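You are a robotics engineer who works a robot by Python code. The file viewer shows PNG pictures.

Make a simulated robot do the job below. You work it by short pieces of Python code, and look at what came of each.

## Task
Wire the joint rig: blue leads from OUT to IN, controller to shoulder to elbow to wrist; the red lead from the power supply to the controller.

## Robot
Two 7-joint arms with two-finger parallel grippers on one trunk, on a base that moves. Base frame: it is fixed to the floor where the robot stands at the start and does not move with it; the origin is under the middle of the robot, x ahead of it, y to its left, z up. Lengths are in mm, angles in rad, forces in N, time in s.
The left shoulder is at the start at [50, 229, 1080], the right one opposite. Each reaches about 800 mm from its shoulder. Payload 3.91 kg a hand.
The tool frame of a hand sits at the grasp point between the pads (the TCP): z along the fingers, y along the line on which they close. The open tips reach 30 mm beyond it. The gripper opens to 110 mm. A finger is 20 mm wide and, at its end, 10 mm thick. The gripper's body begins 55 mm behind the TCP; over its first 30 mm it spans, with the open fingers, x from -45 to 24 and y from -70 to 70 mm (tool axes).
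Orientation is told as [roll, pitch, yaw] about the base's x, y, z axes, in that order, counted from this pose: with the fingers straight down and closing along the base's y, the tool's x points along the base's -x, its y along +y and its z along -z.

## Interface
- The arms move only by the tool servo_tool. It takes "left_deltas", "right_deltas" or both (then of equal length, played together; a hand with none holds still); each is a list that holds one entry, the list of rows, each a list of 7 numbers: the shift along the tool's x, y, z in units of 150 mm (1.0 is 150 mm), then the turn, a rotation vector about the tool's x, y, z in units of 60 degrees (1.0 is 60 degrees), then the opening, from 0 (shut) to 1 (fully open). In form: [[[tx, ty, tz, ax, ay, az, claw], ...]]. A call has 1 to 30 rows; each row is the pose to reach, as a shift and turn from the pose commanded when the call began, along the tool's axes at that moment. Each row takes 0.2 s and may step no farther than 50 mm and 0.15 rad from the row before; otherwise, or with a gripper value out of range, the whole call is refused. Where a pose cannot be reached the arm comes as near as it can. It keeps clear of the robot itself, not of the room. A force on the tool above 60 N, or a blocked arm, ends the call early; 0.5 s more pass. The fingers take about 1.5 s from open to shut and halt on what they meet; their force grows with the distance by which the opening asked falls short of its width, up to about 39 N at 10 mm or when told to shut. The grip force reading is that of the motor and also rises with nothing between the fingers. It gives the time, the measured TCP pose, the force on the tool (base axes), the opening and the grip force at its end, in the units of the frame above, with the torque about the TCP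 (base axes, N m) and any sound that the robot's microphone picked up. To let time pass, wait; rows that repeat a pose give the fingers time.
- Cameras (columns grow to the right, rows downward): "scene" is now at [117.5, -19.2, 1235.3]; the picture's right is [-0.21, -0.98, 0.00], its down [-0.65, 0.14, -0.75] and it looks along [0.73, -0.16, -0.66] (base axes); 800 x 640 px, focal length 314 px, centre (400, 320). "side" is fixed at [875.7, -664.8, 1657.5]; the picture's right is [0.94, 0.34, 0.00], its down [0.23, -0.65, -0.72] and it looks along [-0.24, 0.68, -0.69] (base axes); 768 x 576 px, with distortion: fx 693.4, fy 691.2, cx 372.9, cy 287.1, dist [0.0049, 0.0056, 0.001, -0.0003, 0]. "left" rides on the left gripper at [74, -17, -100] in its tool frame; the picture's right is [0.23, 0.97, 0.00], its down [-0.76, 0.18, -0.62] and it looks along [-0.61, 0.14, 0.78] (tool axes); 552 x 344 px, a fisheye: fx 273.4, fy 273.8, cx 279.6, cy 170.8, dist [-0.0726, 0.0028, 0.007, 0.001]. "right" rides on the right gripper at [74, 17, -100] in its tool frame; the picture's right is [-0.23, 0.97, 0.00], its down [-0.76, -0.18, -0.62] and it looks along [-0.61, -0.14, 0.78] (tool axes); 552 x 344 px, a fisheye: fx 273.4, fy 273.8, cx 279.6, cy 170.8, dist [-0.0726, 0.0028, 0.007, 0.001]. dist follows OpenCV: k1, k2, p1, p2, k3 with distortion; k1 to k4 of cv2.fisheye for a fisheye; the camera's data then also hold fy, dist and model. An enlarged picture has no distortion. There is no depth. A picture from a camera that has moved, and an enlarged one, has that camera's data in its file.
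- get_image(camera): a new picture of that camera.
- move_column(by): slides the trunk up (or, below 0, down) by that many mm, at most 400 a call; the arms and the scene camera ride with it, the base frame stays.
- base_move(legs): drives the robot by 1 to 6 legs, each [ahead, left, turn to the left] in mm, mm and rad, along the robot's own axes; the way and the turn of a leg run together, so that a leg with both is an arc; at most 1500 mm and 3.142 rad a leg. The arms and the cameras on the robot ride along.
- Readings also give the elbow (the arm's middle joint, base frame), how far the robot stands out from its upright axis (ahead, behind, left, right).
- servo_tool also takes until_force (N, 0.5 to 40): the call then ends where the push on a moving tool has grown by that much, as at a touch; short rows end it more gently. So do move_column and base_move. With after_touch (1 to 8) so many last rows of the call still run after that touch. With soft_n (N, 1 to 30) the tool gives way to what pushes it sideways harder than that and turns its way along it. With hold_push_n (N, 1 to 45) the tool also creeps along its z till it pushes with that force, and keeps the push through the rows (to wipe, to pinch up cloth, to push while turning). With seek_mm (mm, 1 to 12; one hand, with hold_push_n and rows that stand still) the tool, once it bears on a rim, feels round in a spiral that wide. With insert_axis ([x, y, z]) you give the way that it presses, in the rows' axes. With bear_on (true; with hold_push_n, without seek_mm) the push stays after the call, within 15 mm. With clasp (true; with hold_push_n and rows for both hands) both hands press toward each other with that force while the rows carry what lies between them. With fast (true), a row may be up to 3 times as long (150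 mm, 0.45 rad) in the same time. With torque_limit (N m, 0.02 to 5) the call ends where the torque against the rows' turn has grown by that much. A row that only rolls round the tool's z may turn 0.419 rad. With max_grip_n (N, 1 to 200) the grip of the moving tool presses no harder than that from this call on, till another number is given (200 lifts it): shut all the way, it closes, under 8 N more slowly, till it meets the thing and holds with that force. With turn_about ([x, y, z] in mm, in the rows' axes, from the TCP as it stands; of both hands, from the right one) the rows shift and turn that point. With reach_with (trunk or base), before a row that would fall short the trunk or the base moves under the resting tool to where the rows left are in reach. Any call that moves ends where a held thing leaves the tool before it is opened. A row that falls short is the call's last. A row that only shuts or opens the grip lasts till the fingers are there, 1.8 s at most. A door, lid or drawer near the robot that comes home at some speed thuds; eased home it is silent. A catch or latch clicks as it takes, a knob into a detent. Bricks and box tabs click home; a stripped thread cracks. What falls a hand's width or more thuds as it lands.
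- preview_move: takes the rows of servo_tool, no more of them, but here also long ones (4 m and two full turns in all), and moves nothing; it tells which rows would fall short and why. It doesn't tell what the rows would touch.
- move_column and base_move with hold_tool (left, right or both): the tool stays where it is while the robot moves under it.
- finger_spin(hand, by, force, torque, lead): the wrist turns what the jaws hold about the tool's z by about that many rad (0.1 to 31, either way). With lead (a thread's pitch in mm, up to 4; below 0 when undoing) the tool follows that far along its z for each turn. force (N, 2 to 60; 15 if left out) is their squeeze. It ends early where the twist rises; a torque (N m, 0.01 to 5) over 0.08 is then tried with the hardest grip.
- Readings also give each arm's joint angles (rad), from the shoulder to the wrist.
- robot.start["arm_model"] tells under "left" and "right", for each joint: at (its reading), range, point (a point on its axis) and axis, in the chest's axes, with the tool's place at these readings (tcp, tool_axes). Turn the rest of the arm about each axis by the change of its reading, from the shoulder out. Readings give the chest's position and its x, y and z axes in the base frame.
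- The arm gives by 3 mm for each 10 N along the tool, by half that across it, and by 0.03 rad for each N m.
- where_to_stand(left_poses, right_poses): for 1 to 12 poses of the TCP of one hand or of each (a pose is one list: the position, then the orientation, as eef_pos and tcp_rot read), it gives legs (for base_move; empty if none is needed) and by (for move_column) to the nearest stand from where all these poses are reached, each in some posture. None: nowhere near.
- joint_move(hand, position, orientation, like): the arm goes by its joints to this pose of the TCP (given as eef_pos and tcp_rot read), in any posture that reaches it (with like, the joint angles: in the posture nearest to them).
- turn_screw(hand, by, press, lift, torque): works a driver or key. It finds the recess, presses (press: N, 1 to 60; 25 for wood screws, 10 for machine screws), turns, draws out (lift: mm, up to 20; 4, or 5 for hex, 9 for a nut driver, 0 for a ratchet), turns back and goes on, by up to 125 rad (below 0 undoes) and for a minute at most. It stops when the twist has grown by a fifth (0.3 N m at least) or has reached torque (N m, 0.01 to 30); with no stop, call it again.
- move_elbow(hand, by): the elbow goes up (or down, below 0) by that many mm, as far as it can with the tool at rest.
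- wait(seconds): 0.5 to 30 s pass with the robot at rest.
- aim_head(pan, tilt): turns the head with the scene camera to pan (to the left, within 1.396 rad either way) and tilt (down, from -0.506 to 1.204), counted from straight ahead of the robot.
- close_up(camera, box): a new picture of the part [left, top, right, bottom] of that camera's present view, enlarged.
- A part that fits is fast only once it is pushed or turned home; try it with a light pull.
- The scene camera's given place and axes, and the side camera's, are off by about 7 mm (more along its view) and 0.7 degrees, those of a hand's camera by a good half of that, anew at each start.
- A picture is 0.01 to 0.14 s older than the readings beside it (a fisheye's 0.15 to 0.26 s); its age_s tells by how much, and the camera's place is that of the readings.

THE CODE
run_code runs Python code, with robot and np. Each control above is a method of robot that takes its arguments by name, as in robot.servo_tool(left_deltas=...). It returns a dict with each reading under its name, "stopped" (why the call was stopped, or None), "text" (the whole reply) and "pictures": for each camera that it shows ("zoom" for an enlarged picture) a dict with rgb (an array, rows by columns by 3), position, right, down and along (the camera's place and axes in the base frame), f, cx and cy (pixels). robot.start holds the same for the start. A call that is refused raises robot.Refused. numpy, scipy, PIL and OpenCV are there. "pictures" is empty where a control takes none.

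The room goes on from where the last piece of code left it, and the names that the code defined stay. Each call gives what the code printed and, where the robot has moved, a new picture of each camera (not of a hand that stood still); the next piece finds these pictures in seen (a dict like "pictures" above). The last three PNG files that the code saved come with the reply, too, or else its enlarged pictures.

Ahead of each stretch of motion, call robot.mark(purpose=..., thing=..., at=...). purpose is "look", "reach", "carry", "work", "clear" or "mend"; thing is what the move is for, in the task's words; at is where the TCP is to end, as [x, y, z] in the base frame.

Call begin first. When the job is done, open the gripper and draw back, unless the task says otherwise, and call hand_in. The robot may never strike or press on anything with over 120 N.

Request:
begin()

```text
The code runs in /workdir/runs/start0.
time: 0.0
left_eef_pos: [295.7, 190.5, 1184.8]
left_tcp_rot: [0.0, -0.002, -0.001]
left_wrist_force: [0.0, -0.4, 0.3]
left_ft_torque: [0.0, 0.0, 0.03]
left_grip_width: 110.0
left_grip_force: 0.0
left_joint angles: [-0.126, 2.471, 0.838, 1.908, -0.532, 1.665, -2.281]
left_elbow: [93.9, 407.9, 1326.4]
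right_eef_pos: [328.9, -125.5, 1211.0]
right_tcp_rot: [0.001, 0.001, 0.001]
right_wrist_force: [1.4, 0.3, 0.3]
right_ft_torque: [0.03, 0.0, 0.0]
right_grip_width: 110.0
right_grip_force: 0.1
right_joint angles: [2.285, 0.569, -1.384, 1.676, -0.846, 2.011, -1.806]
right_elbow: [252.4, -378.2, 1261.9]
trunk travel left (down, up): [-300.0, 203.0]
robot x, y, heading: [-2.6, 1.0, -0.001]
stands out: [375.0, 295.0, 482.0, 445.0]
chest position: [1.5, -0.3, 1080.1]
chest axes: [[1.0, 0.0, 0.0], [0.0, 1.0, 0.0], [0.0, 0.0, 1.0]]
head pan, tilt: [-0.213, 0.721]
at 0 s; pictures: scene, right, left, side
```

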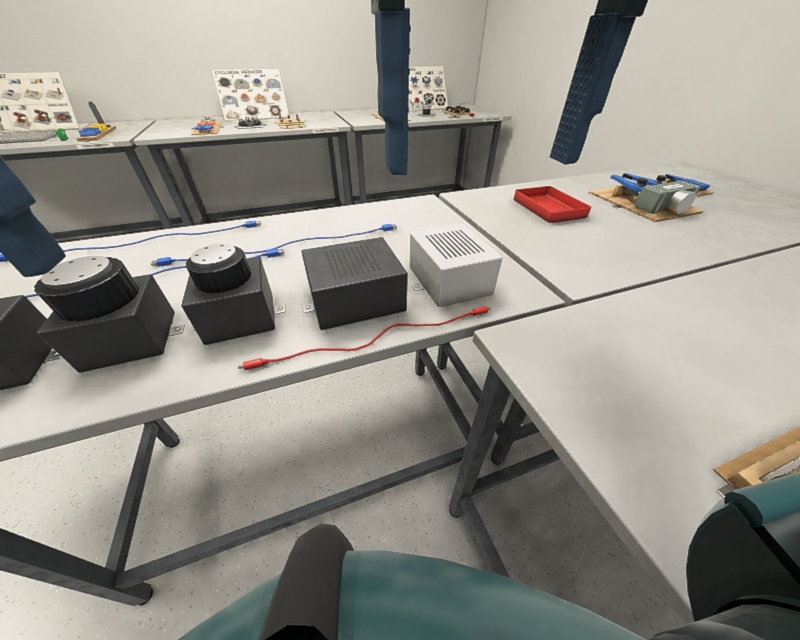

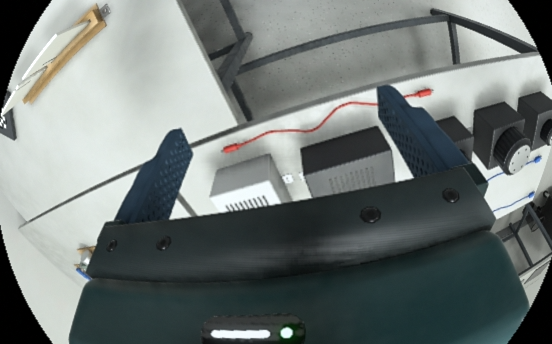

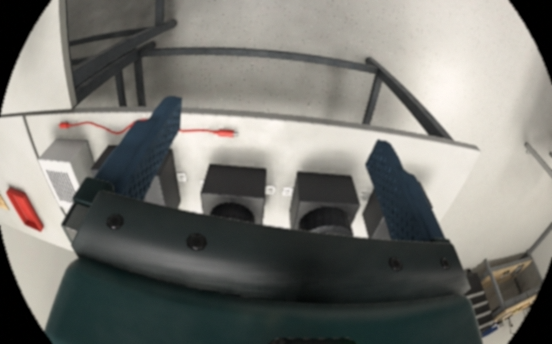

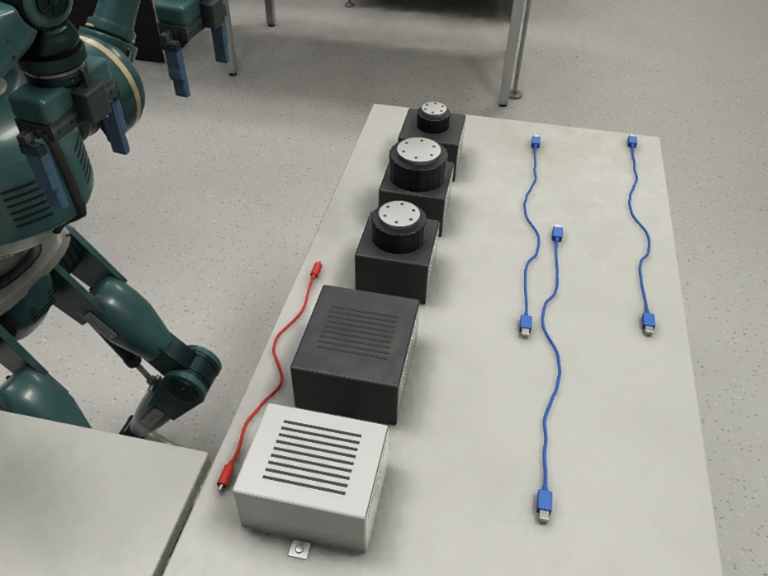

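```python
from PIL import Image
import cv2, os
print(robot.start.keys())
print(robot.start['arm_model'])
for k,v in robot.start['pictures'].items():
    print(k,{a:b for a,b in v.items() if a!='rgb'})
def zoom(cam,box,name):
    r=robot.close_up(camera=cam,box=box)
    p=r['pictures']['zoom']
    Image.fromarray(p['rgb']).save(name)
    return p
z1=zoom('side',[340,80,500,320],'z1.png')
z2=zoom('side',[280,280,480,570],'z2.png')
z3=zoom('side',[490,120,690,350],'z3.png')
print({a:b for a,b in z1.items() if a!='rgb'},z1['rgb'].shape)
```

```text
dict_keys(['stopped', 'text', 'time', 'left_eef_pos', 'left_tcp_rot', 'left_wrist_force', 'left_ft_torque', 'left_grip_width', 'left_grip_force', 'left_joint angles', 'left_elbow', 'right_eef_pos', 'right_tcp_rot', 'right_wrist_force', 'right_ft_torque', 'right_grip_width', 'right_grip_force', 'right_joint angles', 'right_elbow', 'trunk travel left (down, up)', 'robot x, y, heading', 'stands out', 'chest position', 'chest axes', 'head pan, tilt', 'pictures', 'arm_model'])
{'left': {'at': [-0.12514, 2.47191, 0.83793, 1.90834, -0.53163, 1.66557, -2.2808], 'range': [[-1.15192, 2.96706], [-0.40143, 2.56563], [-2.56563, 2.56563], [0.03491, 2.51327], [-2.86234, 2.86234], [-2.00713, 2.00713], [-3.00197, 3.00197]], 'point': [[50.0, 164.6, 0.0], [50.0, 229.0, 0.0], [59.1, 286.7, 72.3], [94.7, 409.8, 248.6], [163.6, 345.1, 275.0], [295.9, 191.0, 294.4], [295.9, 191.0, 239.4]], 'axis': [[0.0, -1.0, 0.0], [0.9922, 0.0, -0.1248], [-0.0978, -0.6208, -0.7778], [0.6856, 0.5245, -0.5048], [-0.6483, 0.7554, -0.0956], [0.7589, 0.6512, -0.0003], [-0.0004, 0.0009, 1.0]], 'slides': [False, False, False, False, False, False, False], 'tcp': [295.9, 190.9, 104.4], 'tool_axes': [[-1.0, 0.0007, -0.0004], [0.0007, 1.0, -0.0009], [0.0004, -0.0009, -1.0]]}, 'right':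 {'at': [2.28446, 0.56898, -1.38457, 1.67517, -0.84666, 2.00992, -1.80572], 'range': [[-1.15192, 2.96706], [-0.40143, 2.56563], [-2.56563, 2.56563], [0.03491, 2.51327], [-2.86234, 2.86234], [-2.00713, 2.00713], [-3.00197, 3.00197]], 'point': [[50.0, -164.6, 0.0], [50.0, -229.0, 0.0], [109.2, -279.1, 51.3], [253.0, -379.4, 180.7], [286.5, -304.0, 233.6], [329.6, -124.6, 320.6], [329.6, -124.5, 265.6]], 'axis': [[0.0, -1.0, 0.0], [0.6547, 0.0, -0.7559], [0.6369, -0.5387, 0.5515], [-0.7188, -0.156, 0.6775], [0.2111, 0.8795, 0.4264], [-0.9724, 0.2334, -0.0001], [0.0004, 0.0014, -1.0]], 'slides': [False, False, False, False, False, False, False], 'tcp': [329.6, -124.3, 130.6], 'tool_axes': [[-1.0, 0.0007, -0.0004], [0.0007, 1.0, 0.0014], [0.0004, 0.0014, -1.0]]}}
scene {'position': array([ 117.5,  -19.2, 1235.3]), 'right': array([-0.2121, -0.9773,  0.    ]), 'down': array([-0.6452,  0.14  , -0.7511]), 'along': array([ 0.734 , -0.1593, -0.6602]), 'f': 313.7, 'cx': 400.0, 'cy': 320.0, 'age_s': 0.045}
right {'position': array([ 255.4, -107.8, 1310.9]), 'right': array([0.2268, 0.974 , 0.0018]), 'down': array([ 0.7599, -0.178 ,  0.6252]), 'along': array([ 0.6092, -0.1403, -0.7805]), 'f': 273.4, 'cx': 279.6, 'cy': 170.8, 'fy': 273.8, 'dist': array([-0.0726,  0.0028,  0.007 ,  0.001 ]), 'model': 'fisheye', 'age_s': 0.229}
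left {'position': array([ 221.8,  173.8, 1284.3]), 'right': array([-2.243e-01,  9.745e-01, -8.000e-04]), 'down': array([0.7624, 0.1761, 0.6227]), 'along': array([ 0.607 ,  0.1391, -0.7825]), 'f': 273.4, 'cx': 279.6, 'cy': 170.8, 'fy': 273.8, 'dist': array([-0.0726,  0.0028,  0.007 ,  0.001 ]), 'model': 'fisheye', 'age_s': 0.21}
side {'position': array([ 875.7, -664.8, 1657.5]), 'right': array([0.9411, 0.338 , 0.    ]), 'down': array([ 0.2334, -0.6497, -0.7235]), 'along': array([-0.2446,  0.6809, -0.6903]), 'f': 693.4, 'cx': 372.9, 'cy': 287.1, 'fy': 691.2, 'dist': array([ 0.0049,  0.0056,  0.001 , -0.0003,  0.    ]), 'model': 'radial', 'age_s': 0.015}
{'position': array([ 875.7, -664.8, 1657.5]), 'right': array([0.9411, 0.338 , 0.    ]), 'down': array([ 0.2334, -0.6497, -0.7235]), 'along': array([-0.2446,  0.6809, -0.6903]), 'f': 1658.1, 'cx': 271.3, 'cy': 496.9, 'age_s': 0.015} (576, 768, 3)
at 0 s; pictures: z1.png, z2.png, z3.png
```

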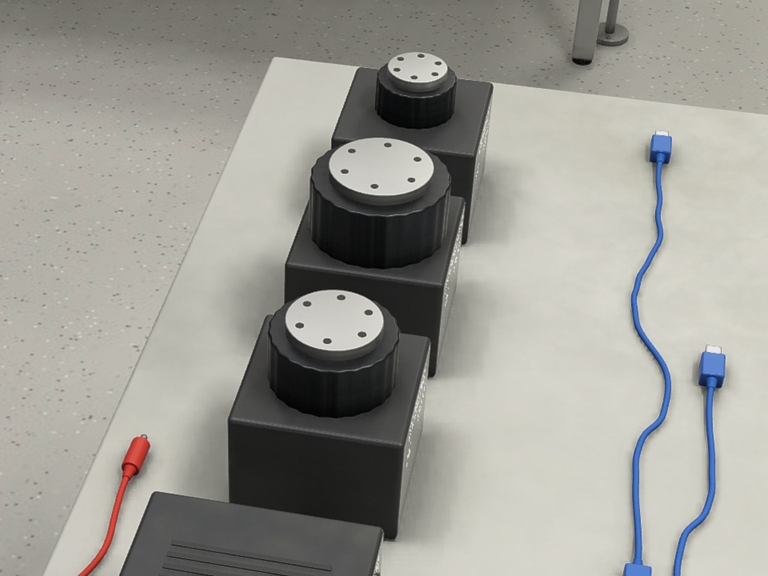

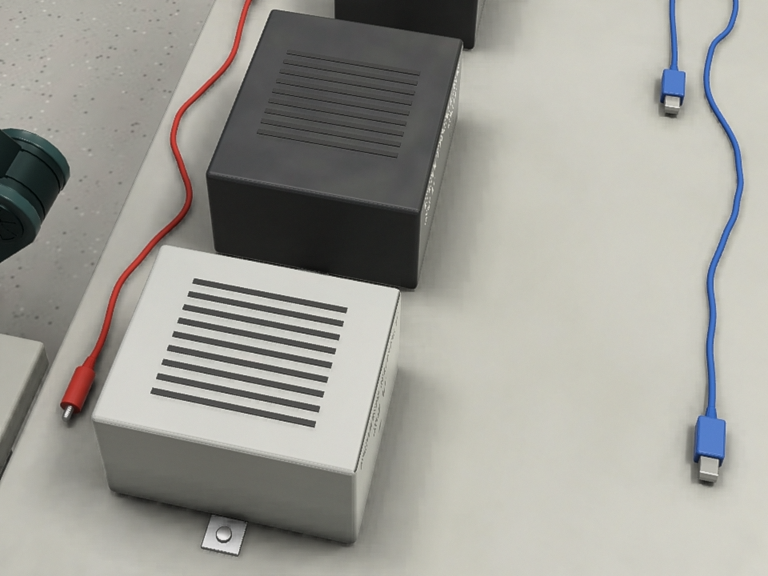

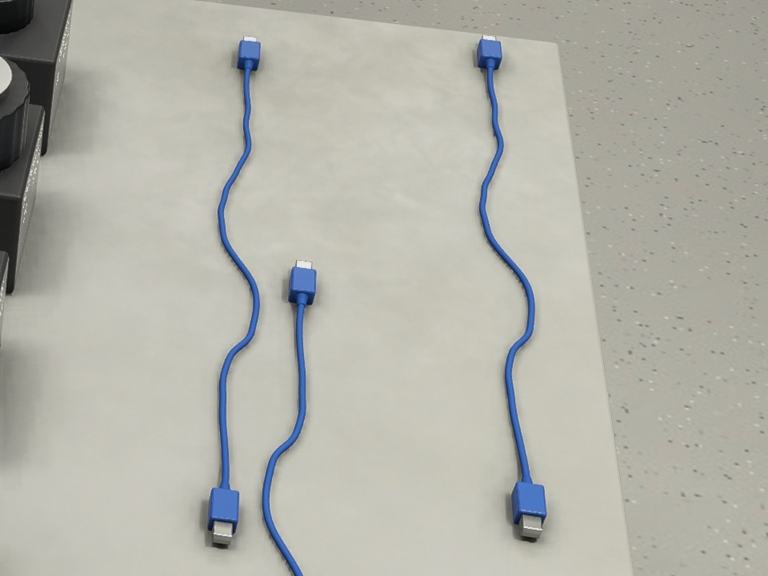

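```python
from scipy.spatial.transform import Rotation as Rot
np.set_printoptions(precision=2,suppress=True,linewidth=160)
def camR(p):
    R=np.array([p['right'],p['down'],p['along']],float).T
    u,s,vt=np.linalg.svd(R); return u@vt
def Kof(p): return np.array([[p['f'],0,p['cx']],[0,p.get('fy',p['f']),p['cy']],[0,0,1.]])
def ray(p,uv):
    uv=np.array(uv,float).reshape(1,1,2)
    if p.get('model')=='fisheye':
        n=cv2.fisheye.undistortPoints(uv,Kof(p),np.array(p['dist'],float)).ravel()
    elif 'dist' in p:
        n=cv2.undistortPoints(uv,Kof(p),np.array(p['dist'],float)).ravel()
    else:
        n=np.array([(uv[0,0,0]-p['cx'])/p['f'],(uv[0,0,1]-p['cy'])/p.get('fy',p['f'])])
    d=camR(p)@np.array([n[0],n[1],1.]); return np.array(p['position'],float),d/np.linalg.norm(d)
def proj(p,X):
    X=np.atleast_2d(np.array(X,float)); c=(X-p['position'])@camR(p)
    if p.get('model')=='fisheye':
        r=np.hypot(c[:,0],c[:,1]); th=np.arctan2(r,c[:,2]); k=p['dist']
        td=th*(1+k[0]*th**2+k[1]*th**4+k[2]*th**6+k[3]*th**8)
        return np.stack([p['f']*td*c[:,0]/np.maximum(r,1e-9)+p['cx'],p['fy']*td*c[:,1]/np.maximum(r,1e-9)+p['cy']],1)
    d=np.array(p.get('dist',np.zeros(5)),float)
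    uv,_=cv2.projectPoints(c.reshape(-1,1,3),np.zeros(3),np.zeros(3),Kof(p),d)
    return uv.reshape(-1,2)
def onplane(p,uv,z,ax=2):
    o,d=ray(p,uv); t=(z-o[ax])/d[ax]; return o+t*d
def tri(*obs):
    A=np.zeros((3,3));b=np.zeros(3);rs=[]
    for p,uv in obs:
        o,d=ray(p,uv);M=np.eye(3)-np.outer(d,d);A+=M;b+=M@o;rs.append((o,M))
    X=np.linalg.solve(A,b); return X,[round(float(np.linalg.norm(M@(X-o))),1) for o,M in rs]
S0=robot.start['pictures']['scene'];D0=robot.start['pictures']['side']
for n,a,b in [('red L',(254,364),(316,270)),('red R',(479,311),(225,476)),('b1 R',(387,228),(544,503)),('b1 L',(163,262),(557,233)),('b2 R',(273,253),(525,322)),('b3 R',(251,224),(648,320)),
  ('ps top near R',(444,271),(232,487)),('ps top far R',(502,257),(364,516)),('ps top far L',(465,225),(388,426)),('ps top near L',(411,231),(268,404)),('ctl top nearL',(312,291),(323,286))]:
    print(n,*tri((S0,a),(D0,b)))
za=zoom('scene',[280,200,520,360],'z1.png')
zb=zoom('scene',[0,200,300,400],'z2.png')
zc=zoom('side',[390,160,470,330],'z3.png')
```

```text
red L [484.81 135.84 855.08] [1.5, 1.5]
red R [ 532.7  -268.57  852.34] [5.4, 5.4]
b1 R [ 930.86 -162.93  847.99] [5.0, 5.0]
b1 L [859.33 384.21 851.62] [2.5, 2.5]
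b2 R [846.81 136.85 853.28] [1.8, 1.8]
b3 R [1031.73  211.13  851.87] [2.8, 2.8]
ps top near R [ 583.17 -256.1   894.43] [50.7, 50.7]
ps top far R [ 698.93 -330.53  895.81] [51.3, 51.3]
ps top far L [ 711.58 -249.09  971.9 ] [41.5, 41.5]
ps top near L [ 594.81 -182.34  976.34] [43.2, 43.2]
ctl top nearL [547.85  29.68 934.51] [3.5, 3.5]
at 0 s; pictures: z1.png, z2.png, z3.png
```

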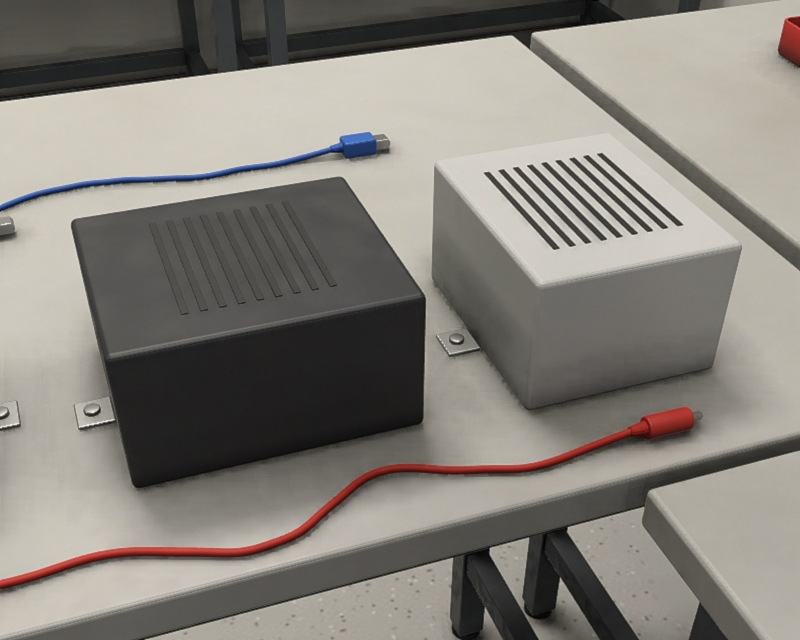

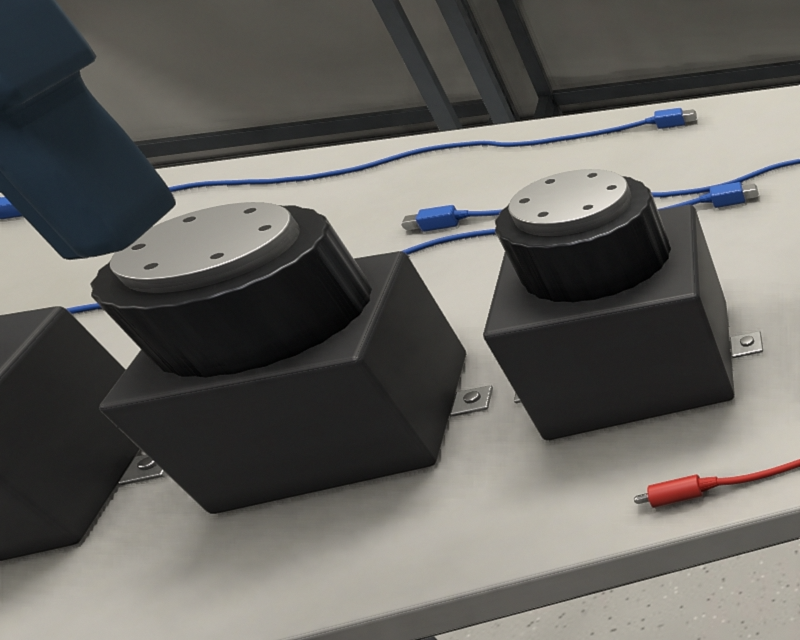

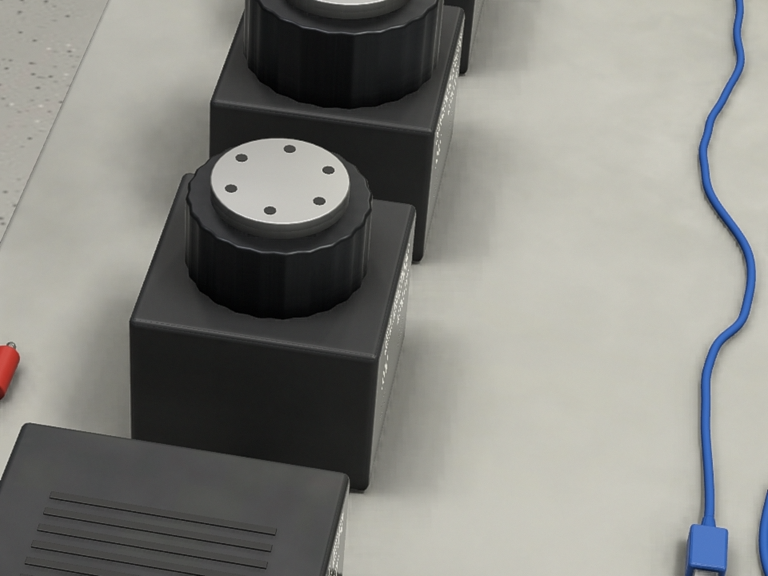

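```python
ZT=845
for n,uv in [('far-left corner',(661,137)),('near-left corner',(374,104)),('far edge',(722,570)),('near edge',(213,455)),('near edge2',(165,574)),('other tab corner',(208,452)),('other tab',(0,412))]:
    print(n,onplane(D0,uv,ZT))
for n,uv in [('near edge L',(0,447)),('near edge R',(568,303)),('far edge R',(437,194)),('far edge L',(60,237)),('other corner',(474,331)),('other2',(690,612))]:
    print('S',n,onplane(S0,uv,ZT))
for n,uv in [('ps',(356,543)),('ps',(110,492)),('ctl',(417,288)),('ctl',(215,250))]:
    print(n,onplane(z2,uv,ZT))
for n,uv in [('j1',(395,539)),('j2',(435,376)),('j3',(467,243))]:
    print(n,onplane(z1,uv,ZT))
for uv in [(536,142),(632,141),(557,233),(525,322),(648,320),(544,503),(316,270),(225,476)]:
    print(uv,onplane(D0,uv,ZT+7))
print(tri((za,(540,287)),(z2,(162,246))),tri((za,(741,247)),(z2,(93,418))),tri((za,(609,134)),(z2,(357,473))),tri((za,(435,163)),(z2,(400,290))))
print(tri((za,(107,360)),(z2,(273,11))),tri((za,(424,295)),(z2,(207,173))),tri((za,(343,178)),(z2,(420,211))),tri((za,(72,221)),(z2,(463,40))))
```

```text
far-left corner [1021.33  801.89  845.  ]
near-left corner [378.82 726.27 845.  ]
far edge [1141.92 -181.6   845.  ]
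near edge [ 495.89 -246.7   845.  ]
near edge2 [ 523.18 -409.42  845.  ]
other tab corner [ 487.17 -244.82  845.  ]
other tab [ 175.35 -285.72  845.  ]
S near edge L [418.32 443.63 845.  ]
S near edge R [ 530.41 -454.08  845.  ]
S far edge R [1171.45 -379.32  845.  ]
S far edge L [1077.05  710.54  845.  ]
S other corner [ 493.48 -238.03  845.  ]
S other2 [  99.52 -286.92  845.  ]
ps [ 737.85 -305.92  845.  ]
ps [ 581.3  -327.07  845.  ]
ctl [ 714.22 -116.43  845.  ]
ctl [ 566.   -134.58  845.  ]
j1 [682.59 125.84 845.  ]
j2 [660.74 305.83 845.  ]
j3 [638.44 485.23 845.  ]
(536, 142) [767.69 677.11 852.  ]
(632, 141) [962.1  751.18 852.  ]
(557, 233) [859.19 379.57 852.  ]
(525, 322) [846.44 135.68 852.  ]
(648, 320) [1030.91  206.86  852.  ]
(544, 503) [ 928.58 -170.82  852.  ]
(316, 270) [483.29 136.9  852.  ]
(225, 476) [ 529.66 -273.1   852.  ]
(array([ 566.97, -196.6 ,  932.25]), [3.6, 3.6]) (array([ 584.1 , -321.83,  931.6 ]), [4.1, 4.1]) (array([ 740.58, -301.73,  931.14]), [3.8, 3.8]) (array([ 722.83, -176.35,  931.45]), [3.2, 3.2])
(array([548.42,  30.83, 933.1 ]), [2.3, 2.3]) (array([ 569.3 , -132.89,  934.55]), [3.1, 3.1]) (array([ 714.68, -114.1 ,  932.22]), [2.0, 2.0]) (array([694.14,  50.34, 932.31]), [2.1, 2.1])
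at 0 s; pictures: none, as the robot has not moved
```

```python
robot.mark(purpose='look',thing='way round the table',at=[295.7,190.5,1184.8])
r=robot.aim_head(pan=1.0,tilt=0.6)
print(r['text'])
```

```text
time: 1.8
left_eef_pos: [295.7, 190.5, 1184.8]
left_tcp_rot: [0.0, -0.002, -0.001]
left_wrist_force: [0.4, -0.1, -0.4]
left_ft_torque: [0.0, 0.02, 0.02]
left_grip_width: 110.0
left_grip_force: 0.1
left_joint angles: [-0.126, 2.471, 0.838, 1.908, -0.532, 1.665, -2.281]
left_elbow: [93.9, 407.9, 1326.4]
right_eef_pos: [329.0, -125.5, 1211.0]
right_tcp_rot: [0.001, 0.001, 0.001]
right_wrist_force: [-0.4, -0.6, -0.7]
right_ft_torque: [0.03, -0.02, -0.02]
right_grip_width: 110.0
right_grip_force: 0.1
right_joint angles: [2.285, 0.569, -1.384, 1.676, -0.846, 2.011, -1.806]
right_elbow: [252.4, -378.2, 1261.9]
trunk travel left (down, up): [-300.0, 203.0]
robot x, y, heading: [-2.6, 1.0, -0.001]
stands out: [375.0, 295.0, 482.0, 445.0]
chest position: [1.5, -0.3, 1080.1]
chest axes: [[1.0, 0.0, 0.0], [0.0, 1.0, 0.0], [0.0, 0.0, 1.0]]
head pan, tilt: [1.0, 0.6]
at 2 s; pictures: scene, side
```

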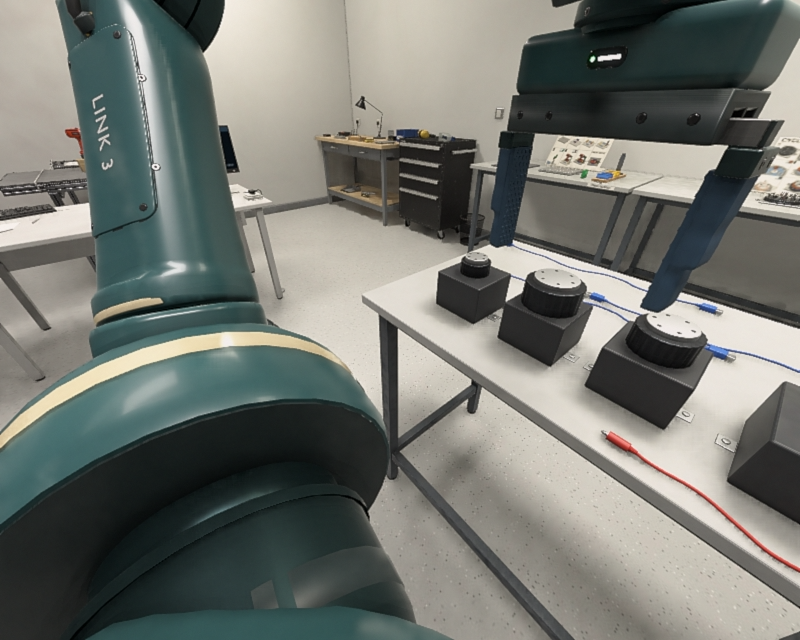

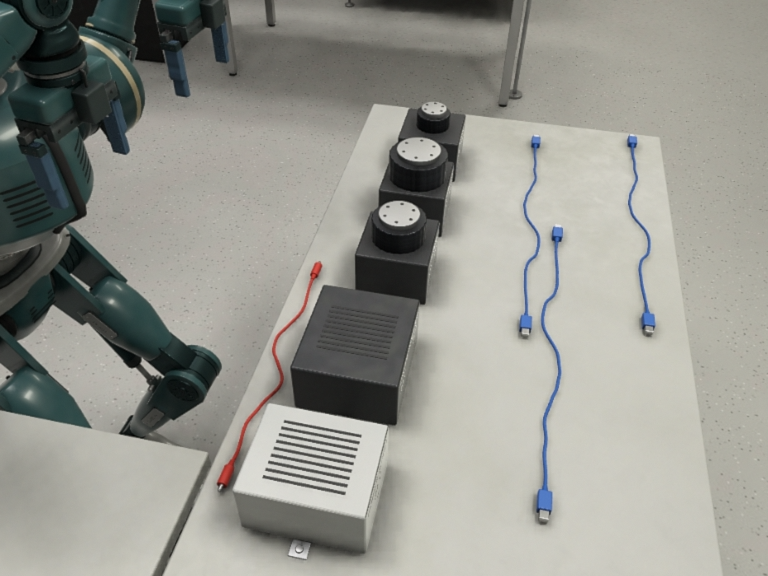

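```python
S1=seen['scene']
U=np.array([0.993,0.119,0]);U/=np.linalg.norm(U);V=np.array([-U[1],U[0],0]);Z=np.array([0,0,1.])
def uv_(X): return np.array([X@U,X@V,X[2]])
for n,uv in [('desk leg',(280,297)),('desk leg2',(46,328)),('desk leg3',(40,379)),('our leg nearL',(392,477)),('our leg farL',(471,412)),('toolchest wheel',(441,239)),('toolchest wheel2',(408,225)),('wood bench',(386,224)),('bin',(470,245))]:
    X=onplane(S1,uv,0);print(n,X,uv_(X))
for n,uv in [('desk corner',(271,203)),]:
    X=onplane(S1,uv,750);print(n,X,uv_(X))
for n,uv in [('our corner',(362,295)),('bench corner',(471,165)),('bench c2',(632,189))]:
    X=onplane(S1,uv,845);print(n,X,uv_(X))
for n,uv in [('bench',(135,141)),('bench',(350,125)),('bench',(503,116))]:
    X=onplane(S0,uv,845);print(n,X,uv_(X))
for n,uv in [('leg',(143,595)),('leg',(170,442)),('leg',(456,513)),('leg',(420,373))]:
    X=onplane(S0,uv,0);print(n,X,uv_(X))
def rectify(p,O,ex,ey,w,h,s):
    xs,ys=np.meshgrid(np.arange(int(w*s))/s,np.arange(int(h*s))/s)
    P=O+xs[...,None]*ex+ys[...,None]*ey
    c=(P.reshape(-1,3)-p['position'])@camR(p)
    if 'dist' in p: uv=proj(p,P.reshape(-1,3))
    else: uv=np.stack([p['f']*c[:,0]/c[:,2]+p['cx'],p.get('fy',p['f'])*c[:,1]/c[:,2]+p['cy']],1)
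    uv=uv.reshape(xs.shape+(2,)).astype(np.float32)
    return cv2.remap(p['rgb'],uv[...,0],uv[...,1],cv2.INTER_CUBIC)
zp=zoom('side',[345,290,473,430],'z1.png')
zr1=zoom('side',[252,222,380,318],'z2.png')
zr2=zoom('side',[160,428,288,524],'z3.png')
```

```text
desk leg [ 443.62 2392.08    0.  ] [ 725.09 2322.3     0.  ]
desk leg2 [-1005.68  2828.5      0.  ] [-661.98 2928.06    0.  ]
desk leg3 [-917.13 2200.72    0.  ] [-648.76 2294.22    0.  ]
our leg nearL [427.31 679.06   0.  ] [505.07 623.39   0.  ]
our leg farL [925.72 747.72   0.  ] [1008.12  632.26    0.  ]
toolchest wheel [2330.04 2722.52    0.  ] [2637.43 2425.93    0.  ]
toolchest wheel2 [2296.78 3340.25    0.  ] [2677.91 3043.23    0.  ]
wood bench [2083.99 3525.02   -0.  ] [2488.62 3252.01   -0.  ]
bin [2477.3  2408.83    0.  ] [2746.32 2096.94    0.  ]
desk corner [ 494.33 2190.85  750.  ] [ 751.51 2116.47  750.  ]
our corner [377.3  721.32 845.  ] [460.45 671.31 845.  ]
bench corner [2091.09 2138.56  845.  ] [2330.7  1874.55  845.  ]
bench c2 [2259.2   977.23  845.  ] [2359.43  701.47  845.  ]
bench [2276.49  968.79  845.  ] [2375.59  691.04  845.  ]
bench [2477.38 -202.05  845.  ] [2435.74 -495.4   845.  ]
bench [ 2580.52 -1317.18   845.  ] [ 2405.46 -1614.87   845.  ]
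leg [438.03 696.57   0.  ] [517.8 639.5   0. ]
leg [945.84 774.22   0.  ] [1031.24  656.17    0.  ]
leg [ 446.82 -291.75    0.  ] [ 408.94 -342.84    0.  ]
leg [1077.17 -329.87    0.  ] [1030.27 -455.69    0.  ]
at 2 s; pictures: z1.png, z2.png, z3.png
```

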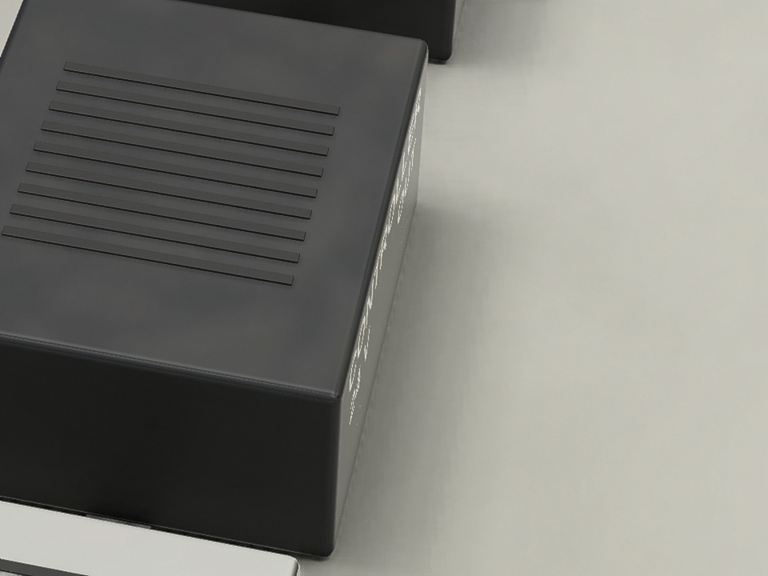

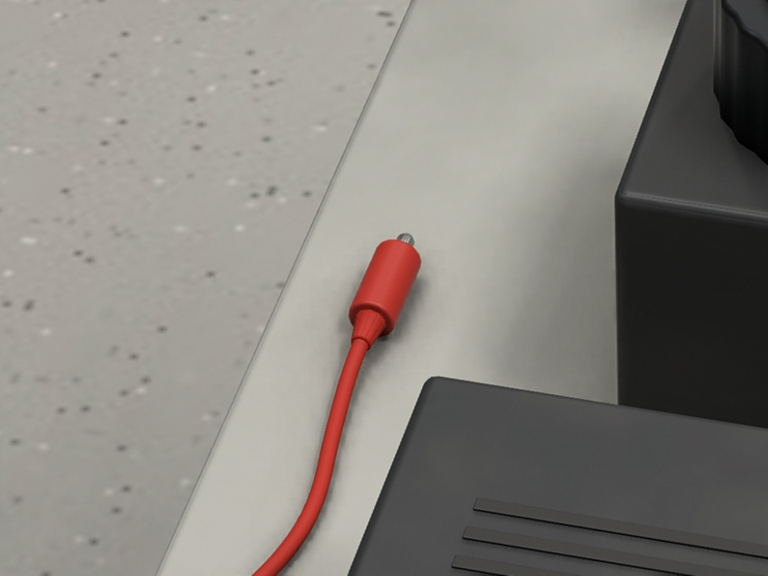

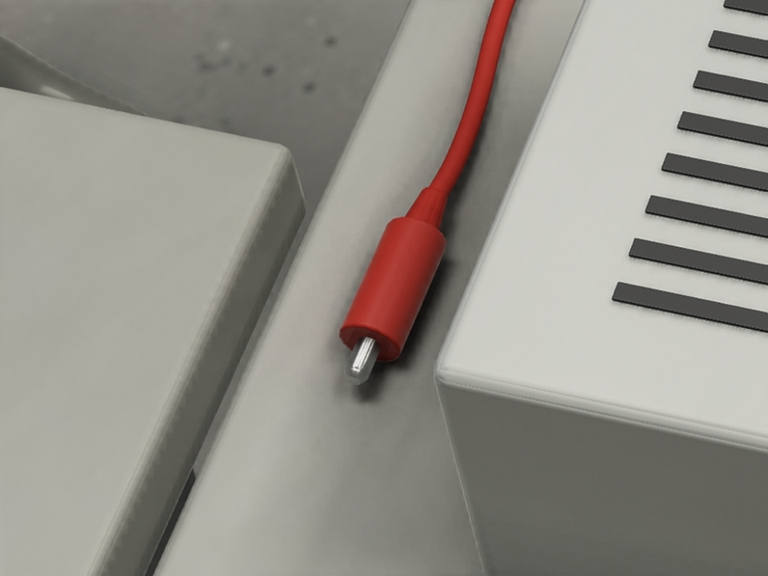

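```python
robot.mark(purpose='look',thing='red lead',at=[329,-125.5,1211])
r=robot.aim_head(pan=-0.1,tilt=0.78); last=r
S2=robot.get_image(camera='scene')['pictures']['scene']
R0=np.diag([-1.,1,-1])
def rot2R(rpy): return Rot.from_euler('xyz',rpy).as_matrix()@R0
def R2rot(R): return Rot.from_matrix(R@R0.T).as_euler('xyz')
def pose(h,r=None):
    r=r or last
    return np.array(r[h+'_eef_pos'],float),rot2R(r[h+'_tcp_rot'])
def zoom_at(cam,p,X,name,mag=6):
    W,H={'scene':(800,640),'side':(768,576),'left':(552,344),'right':(552,344)}[cam]
    c=proj(p,X)[0]; w,h=W/mag/2,H/mag/2
    c[0]=np.clip(c[0],w,W-w);c[1]=np.clip(c[1],h,H-h)
    return zoom(cam,[int(round(c[0]-w)),int(round(c[1]-h)),int(round(c[0]+w)),int(round(c[1]+h))],name)
sa=zoom_at('scene',S2,[484,136,853],'z1.png')
sb=zoom_at('scene',S2,[531,-271,853],'z2.png')
print(r['right_tcp_rot'],type(r['right_tcp_rot']),r['right_joint angles'],S2['position'])
```

```text
[0.001, 0.001, 0.001] <class 'list'> [2.285, 0.569, -1.384, 1.676, -0.846, 2.011, -1.806] [ 116.2   -8.5 1229.9]
at 4 s; pictures: scene, side, z1.png, z2.png
```

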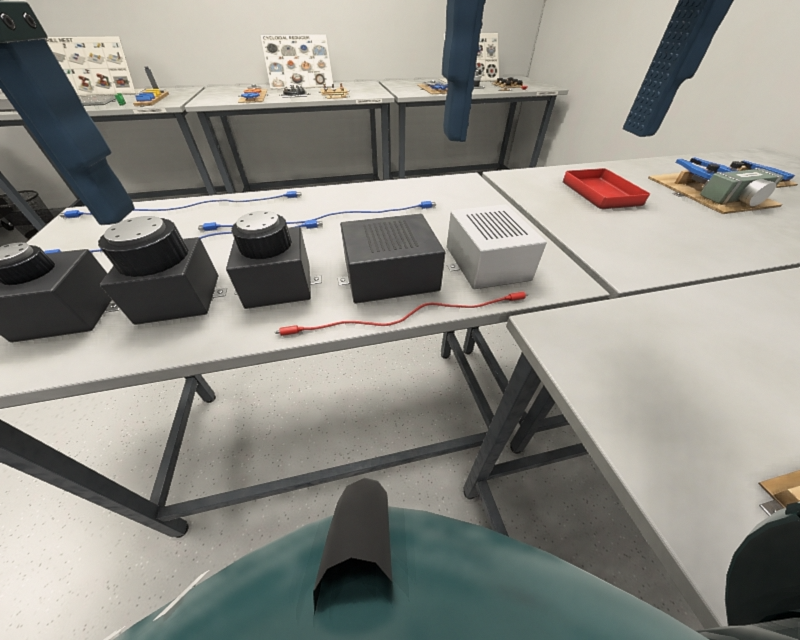

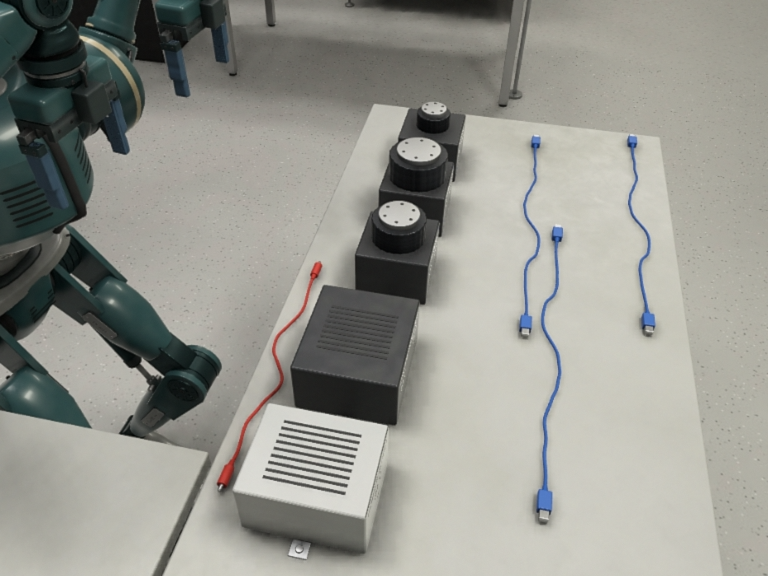

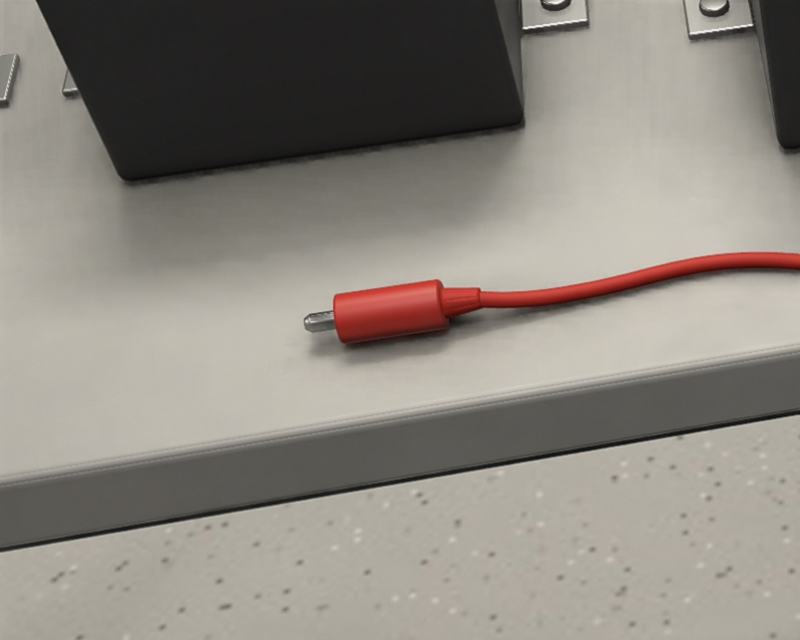

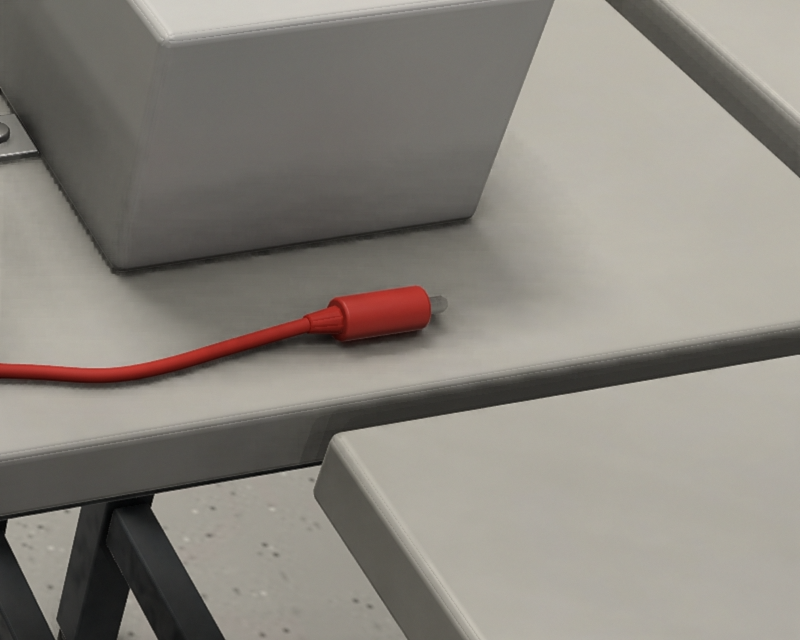

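```python
for n,a,b in [('L tip',(sa,(306,323)),(zr1,(407,238))),('L boot',(sa,(481,297)),(zr1,(361,344))),('L back',(sa,(443,303)),(zr1,(371,320))),('L front',(sa,(338,319)),(zr1,(401,258))),
              ('R tip',(sb,(447,303)),(zr2,(357,377))),('R boot',(sb,(308,323)),(zr2,(434,191))),('R back',(sb,(336,319)),(zr2,(418,232))),('R front',(sb,(425,307)),(zr2,(370,345))),
              ('ps bottom corner',(sb,(473,217)),(zr2,(497,600)))]:
    X,e=tri(a,b);print(n,X,e,uv_(X))
AM=robot.start['arm_model']
def fk(h,q,full=False):
    m=AM[h];R=np.eye(3);t=np.zeros(3);pts=[];axs=[]
    for i in range(7):
        a=np.array(m['axis'][i]);a=a/np.linalg.norm(a);p=np.array(m['point'][i])
        pts.append(R@p+t);axs.append(R@a)
        Ri=Rot.from_rotvec(a*(q[i]-m['at'][i])).as_matrix()
        t=R@(p-Ri@p)+t;R=R@Ri
    P=R@np.array(m['tcp'])+t;Rt=R@np.array(m['tool_axes']).T
    return (P,Rt,np.array(pts),np.array(axs)) if full else (P,Rt)
def ik(h,P,R,q0,it=120,mid=0.0):
    q=np.array(q0,float);rg=np.array(AM[h]['range'])
    for k in range(it):
        p,Rt,pts,axs=fk(h,q,True)
        e=np.r_[(P-p)/300,Rot.from_matrix(R@Rt.T).as_rotvec()]
        if np.linalg.norm(e)<1e-4 and (mid==0 or k>it//2):break
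        J=np.vstack([np.cross(axs,p-pts).T/300,axs.T])
        Jp=J.T@np.linalg.inv(J@J.T+1e-3*np.eye(6))
        dq=Jp@e
        if mid and k<it//2:
            x=(q-rg.mean(1))/((rg[:,1]-rg[:,0])/2)
            dq+=(np.eye(7)-Jp@J)@(-mid*x**5)
        n=np.abs(dq).max()
        q=np.clip(q+dq*min(1,0.2/max(n,1e-9)),rg[:,0]+.02,rg[:,1]-.02)
    p,Rt=fk(h,q)
    return q,np.linalg.norm(P-p),np.linalg.norm(Rot.from_matrix(R@Rt.T).as_rotvec())
def chest(r=None):
    r=r or last
    return np.array(r['chest position'],float),np.array(r['chest axes'],float).T
for h in('left','right'):
    c,Rc=chest();print(c+Rc@fk(h,last[h+'_joint angles'])[0],last[h+'_eef_pos'])
```

```text
L tip [482.27 159.26 854.39] [1.8, 1.8] [497.79 100.74 854.39]
L boot [487.69 113.22 854.2 ] [1.9, 1.9] [497.7   54.39 854.2 ]
L back [486.38 123.34 854.25] [1.9, 1.9] [497.6   64.59 854.25]
L front [483.7  151.25 853.66] [1.8, 1.8] [498.26  92.62 853.66]
R tip [ 535.69 -291.93  852.53] [3.6, 3.6] [ 497.15 -353.6   852.53]
R boot [ 529.64 -245.46  853.17] [3.8, 3.8] [ 496.67 -306.74  853.17]
R back [ 531.18 -255.33  852.49] [4.1, 4.1] [ 497.02 -316.72  852.49]
R front [ 534.52 -284.29  852.57] [3.5, 3.5] [ 496.89 -345.87  852.57]
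ps bottom corner [ 585.37 -323.62  845.2 ] [4.3, 4.3] [ 542.71 -390.97  845.2 ]
[ 297.67  190.67 1184.42] [295.7, 190.5, 1184.8]
[ 330.66 -124.73 1210.83] [329.0, -125.5, 1211.0]
at 4 s; pictures: none, as the robot has not moved
```

```python
from scipy.spatial.transform import Slerp
CMD={}
def cur(h):
    P,R=pose(h)
    if h in CMD:
        Pc,Rc=CMD[h]
        if np.linalg.norm(Pc-P)<2.5 and Rot.from_matrix(Rc@R.T).magnitude()<0.02: return Pc,Rc
    return P,R
GR={'left':1.0,'right':1.0}
def torow(P0,R0_,P,R,g):
    return [*map(float,R0_.T@(P-P0)/150),*map(float,Rot.from_matrix(R0_.T@R).as_rotvec()/(np.pi/3)),float(np.clip(g,0,1))]
def dense(keys,rad=40,n=60):
    # keys: list of (P,R,g); polyline with rounded corners
    out=[]
    def mix(a,b,t):
        rv=Rot.from_matrix(a[1].T@b[1]).as_rotvec()
        return (a[0]+(b[0]-a[0])*t,a[1]@Rot.from_rotvec(rv*t).as_matrix(),a[2]+(b[2]-a[2])*t)
    L=[max(np.linalg.norm(b[0]-a[0]),1e-6) for a,b in zip(keys,keys[1:])]
    st=keys[0]
    for i in range(len(keys)-1):
        a,b=keys[i],keys[i+1]
        if i<len(keys)-2:
            e=mix(a,b,1-min(0.5,rad/L[i])); s2=mix(b,keys[i+2],min(0.5,rad/L[i+1]))
        else: e=b
        out+=[mix(st,e,t) for t in np.linspace(0,1,n)]
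        if i<len(keys)-2:
            out+=[mix(mix(e,b,t),mix(b,s2,t),t) for t in np.linspace(0,1,n//2)]; st=s2
    return out
def cost(D,v,w):
    c=[0]
    for a,b in zip(D,D[1:]):
        c.append(c[-1]+max(np.linalg.norm(b[0]-a[0])/v,Rot.from_matrix(a[1].T@b[1]).magnitude()/w,1e-9))
    return np.array(c)
def sample(D,c,N):
    w=np.ones(N)
    if N>=4: w[0]=0.5;w[-1]=0.3;w[-2]=0.7
    s=np.cumsum(w)/w.sum()*c[-1]; out=[]
    for x in s:
        i=int(np.clip(np.searchsorted(c,x),1,len(c)-1));t=np.clip((x-c[i-1])/(c[i]-c[i-1]),0,1);a,b=D[i-1],D[i]
        rv=Rot.from_matrix(a[1].T@b[1]).as_rotvec()
        out.append((a[0]+(b[0]-a[0])*t,a[1]@Rot.from_rotvec(rv*t).as_matrix(),a[2]+(b[2]-a[2])*t))
    return out
def plan(v=42,w=0.135,rad=40,start=None,**paths):
    Ds={};N=1
    for h,keys in paths.items():
        P0,R0_=start[h] if start else cur(h); g=GR[h]; ks=[(P0,R0_,g)]
        for k in keys:
            g=k[2] if len(k)>2 and k[2] is not None else g
            ks.append((np.array(k[0],float),k[1],g))
        D=dense(ks,rad);c=cost(D,v,w);Ds[h]=(D,c)
        N=max(N,int(np.ceil(c[-1]+(1.5 if c[-1]>2 else 0))))
    return {h:sample(D,c,N) for h,(D,c) in Ds.items()}
def mkargs(pl):
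    return {h+'_deltas':[[torow(*cur(h),*s) for s in S]] for h,S in pl.items()}
def brief(r,hs=('left','right')):
    print('t',r['time'],'stopped:',r['stopped'],'| chest',r['chest position'])
    for h in hs: print(' ',h,r[h+'_eef_pos'],r[h+'_tcp_rot'],'F',r[h+'_wrist_force'],'T',r[h+'_ft_torque'],'w',r[h+'_grip_width'],'gf',r[h+'_grip_force'],'q',r[h+'_joint angles'],'elb',r[h+'_elbow'])
    known=('time','left_','right_','trunk travel','robot x','stands out','chest','head pan')
    for l in r['text'].split('\n'):
        if l.strip() and not l.startswith(known): print('  >',l)
def run(pl,hold=0,quiet=False,**kw):
    global last
    pl={h:S+[S[-1]]*hold for h,S in pl.items()}
    n=len(next(iter(pl.values())))
    nc=int(np.ceil(n/30));sz=int(np.ceil(n/nc))
    for i in range(0,n,sz):
        part={h:S[i:i+sz] for h,S in pl.items()}
        r=robot.servo_tool(**mkargs(part),**kw); last=r
        for h,S in part.items():
            GR[h]=S[-1][2]
            if r['stopped']: CMD.pop(h,None)
            else: CMD[h]=(S[-1][0],S[-1][1])
        if r['stopped']: break
    if not quiet: brief(r,tuple(pl))
    return r
def prev(pl):
    n=len(next(iter(pl.values())))
    if n>30:
        idx=np.linspace(0,n-1,30).round().astype(int); pl={h:[S[i] for i in idx] for h,S in pl.items()}
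    r=robot.preview_move(**mkargs(pl)); print(r['text'][:900]); return r
def Rax(a,t): return Rot.from_rotvec(np.array(a,float)/np.linalg.norm(a)*t).as_matrix()
def Rgrip(tipdir,tilt=0,side=0):
    # tool -x along tipdir (level), fingers down, then leaned toward the tip by tilt, and about tipdir by side
    x=-np.array(tipdir,float);x[2]=0;x/=np.linalg.norm(x);z=-Z;y=np.cross(z,x)
    R=np.array([x,y,z]).T
    R=R@Rax([0,1,0],-tilt)
    return Rax(-x,side)@R
def track(h,S,q=None,ch=None):
    c,Rc=ch or chest();q=np.array(last[h+'_joint angles']) if q is None else q;worst=0
    for s in S:
        q,e,er=ik(h,Rc.T@(s[0]-c),Rc.T@s[1],q,it=30,mid=0.05);worst=max(worst,e+100*er)
    return q,worst
redL=np.array([485,137.3,853.5]);redR=np.array([532.8,-269.8,852.7])
for h,C in(('left',redL),('right',redR)):
    for sg in(1,-1):
        R=Rax(V,-np.radians(10))@Rgrip(sg*V)
        pl=plan(**{h:[(C-R[:,2]*120,R,0.3),(C-R[:,2]*27,R)]})
        print(h,sg,R[:,2],len(pl[h]),track(h,pl[h]));prev(pl)
zf=zoom('scene',[400,50,533,156],'z1.png');zf2=zoom('scene',[590,50,723,156],'z2.png');zf3=zoom('scene',[30,130,163,236],'z3.png')
```

```text
left 1 [ 0.17  0.02 -0.98] 16 (array([-1.13,  2.55,  1.  ,  1.82, -1.47,  1.12, -0.26]), np.float64(29.66540310441777))
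left hand would fall short: row 15, 16 (row 15: joint 1, 2 at its end (1 is at the shoulder); short by 11.0 mm and 0.0 rad; another posture of the arm reaches the last pose; with reach_with the robot looks for a place from which the rows are in reach)
left -1 [ 0.17  0.02 -0.98] 15 (array([-1.13,  2.55,  1.04,  1.82, -1.49,  1.14, -2.98]), np.float64(75.78449212935044))
left hand would fall short: row 10, 11, 12, 13, 14, 15 (row 10: joint 1, 7 at its end (1 is at the shoulder); short by 21.0 mm and 0.105 rad; another posture of the arm reaches the last pose; with reach_with the robot looks for a place from which the rows are in reach)
right 1 [ 0.17  0.02 -0.98] 16 (array([ 1.69,  0.89, -1.79,  1.64, -1.61,  1.31, -2.98]), np.float64(110.24453206020041))
right hand would fall short: row 8, 9, 10, 11, 12, 13, 14, 15, 16 (row 8: joint 6, 7 at its end (1 is at the shoulder); short by 12.0 mm and 0.07 rad; another posture of the arm reaches the last pose; with reach_with the robot looks for a place from which the rows are in reach)
right -1 [ 0.17  0.02 -0.98] 15 (array([ 1.67,  0.9 , -1.75,  1.64, -1.62,  1.32, -0.94]), np.float64(4.638274373246943e-05))
every row is in reach
at 4 s; pictures: scene, side, z1.png, z2.png, z3.png
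```

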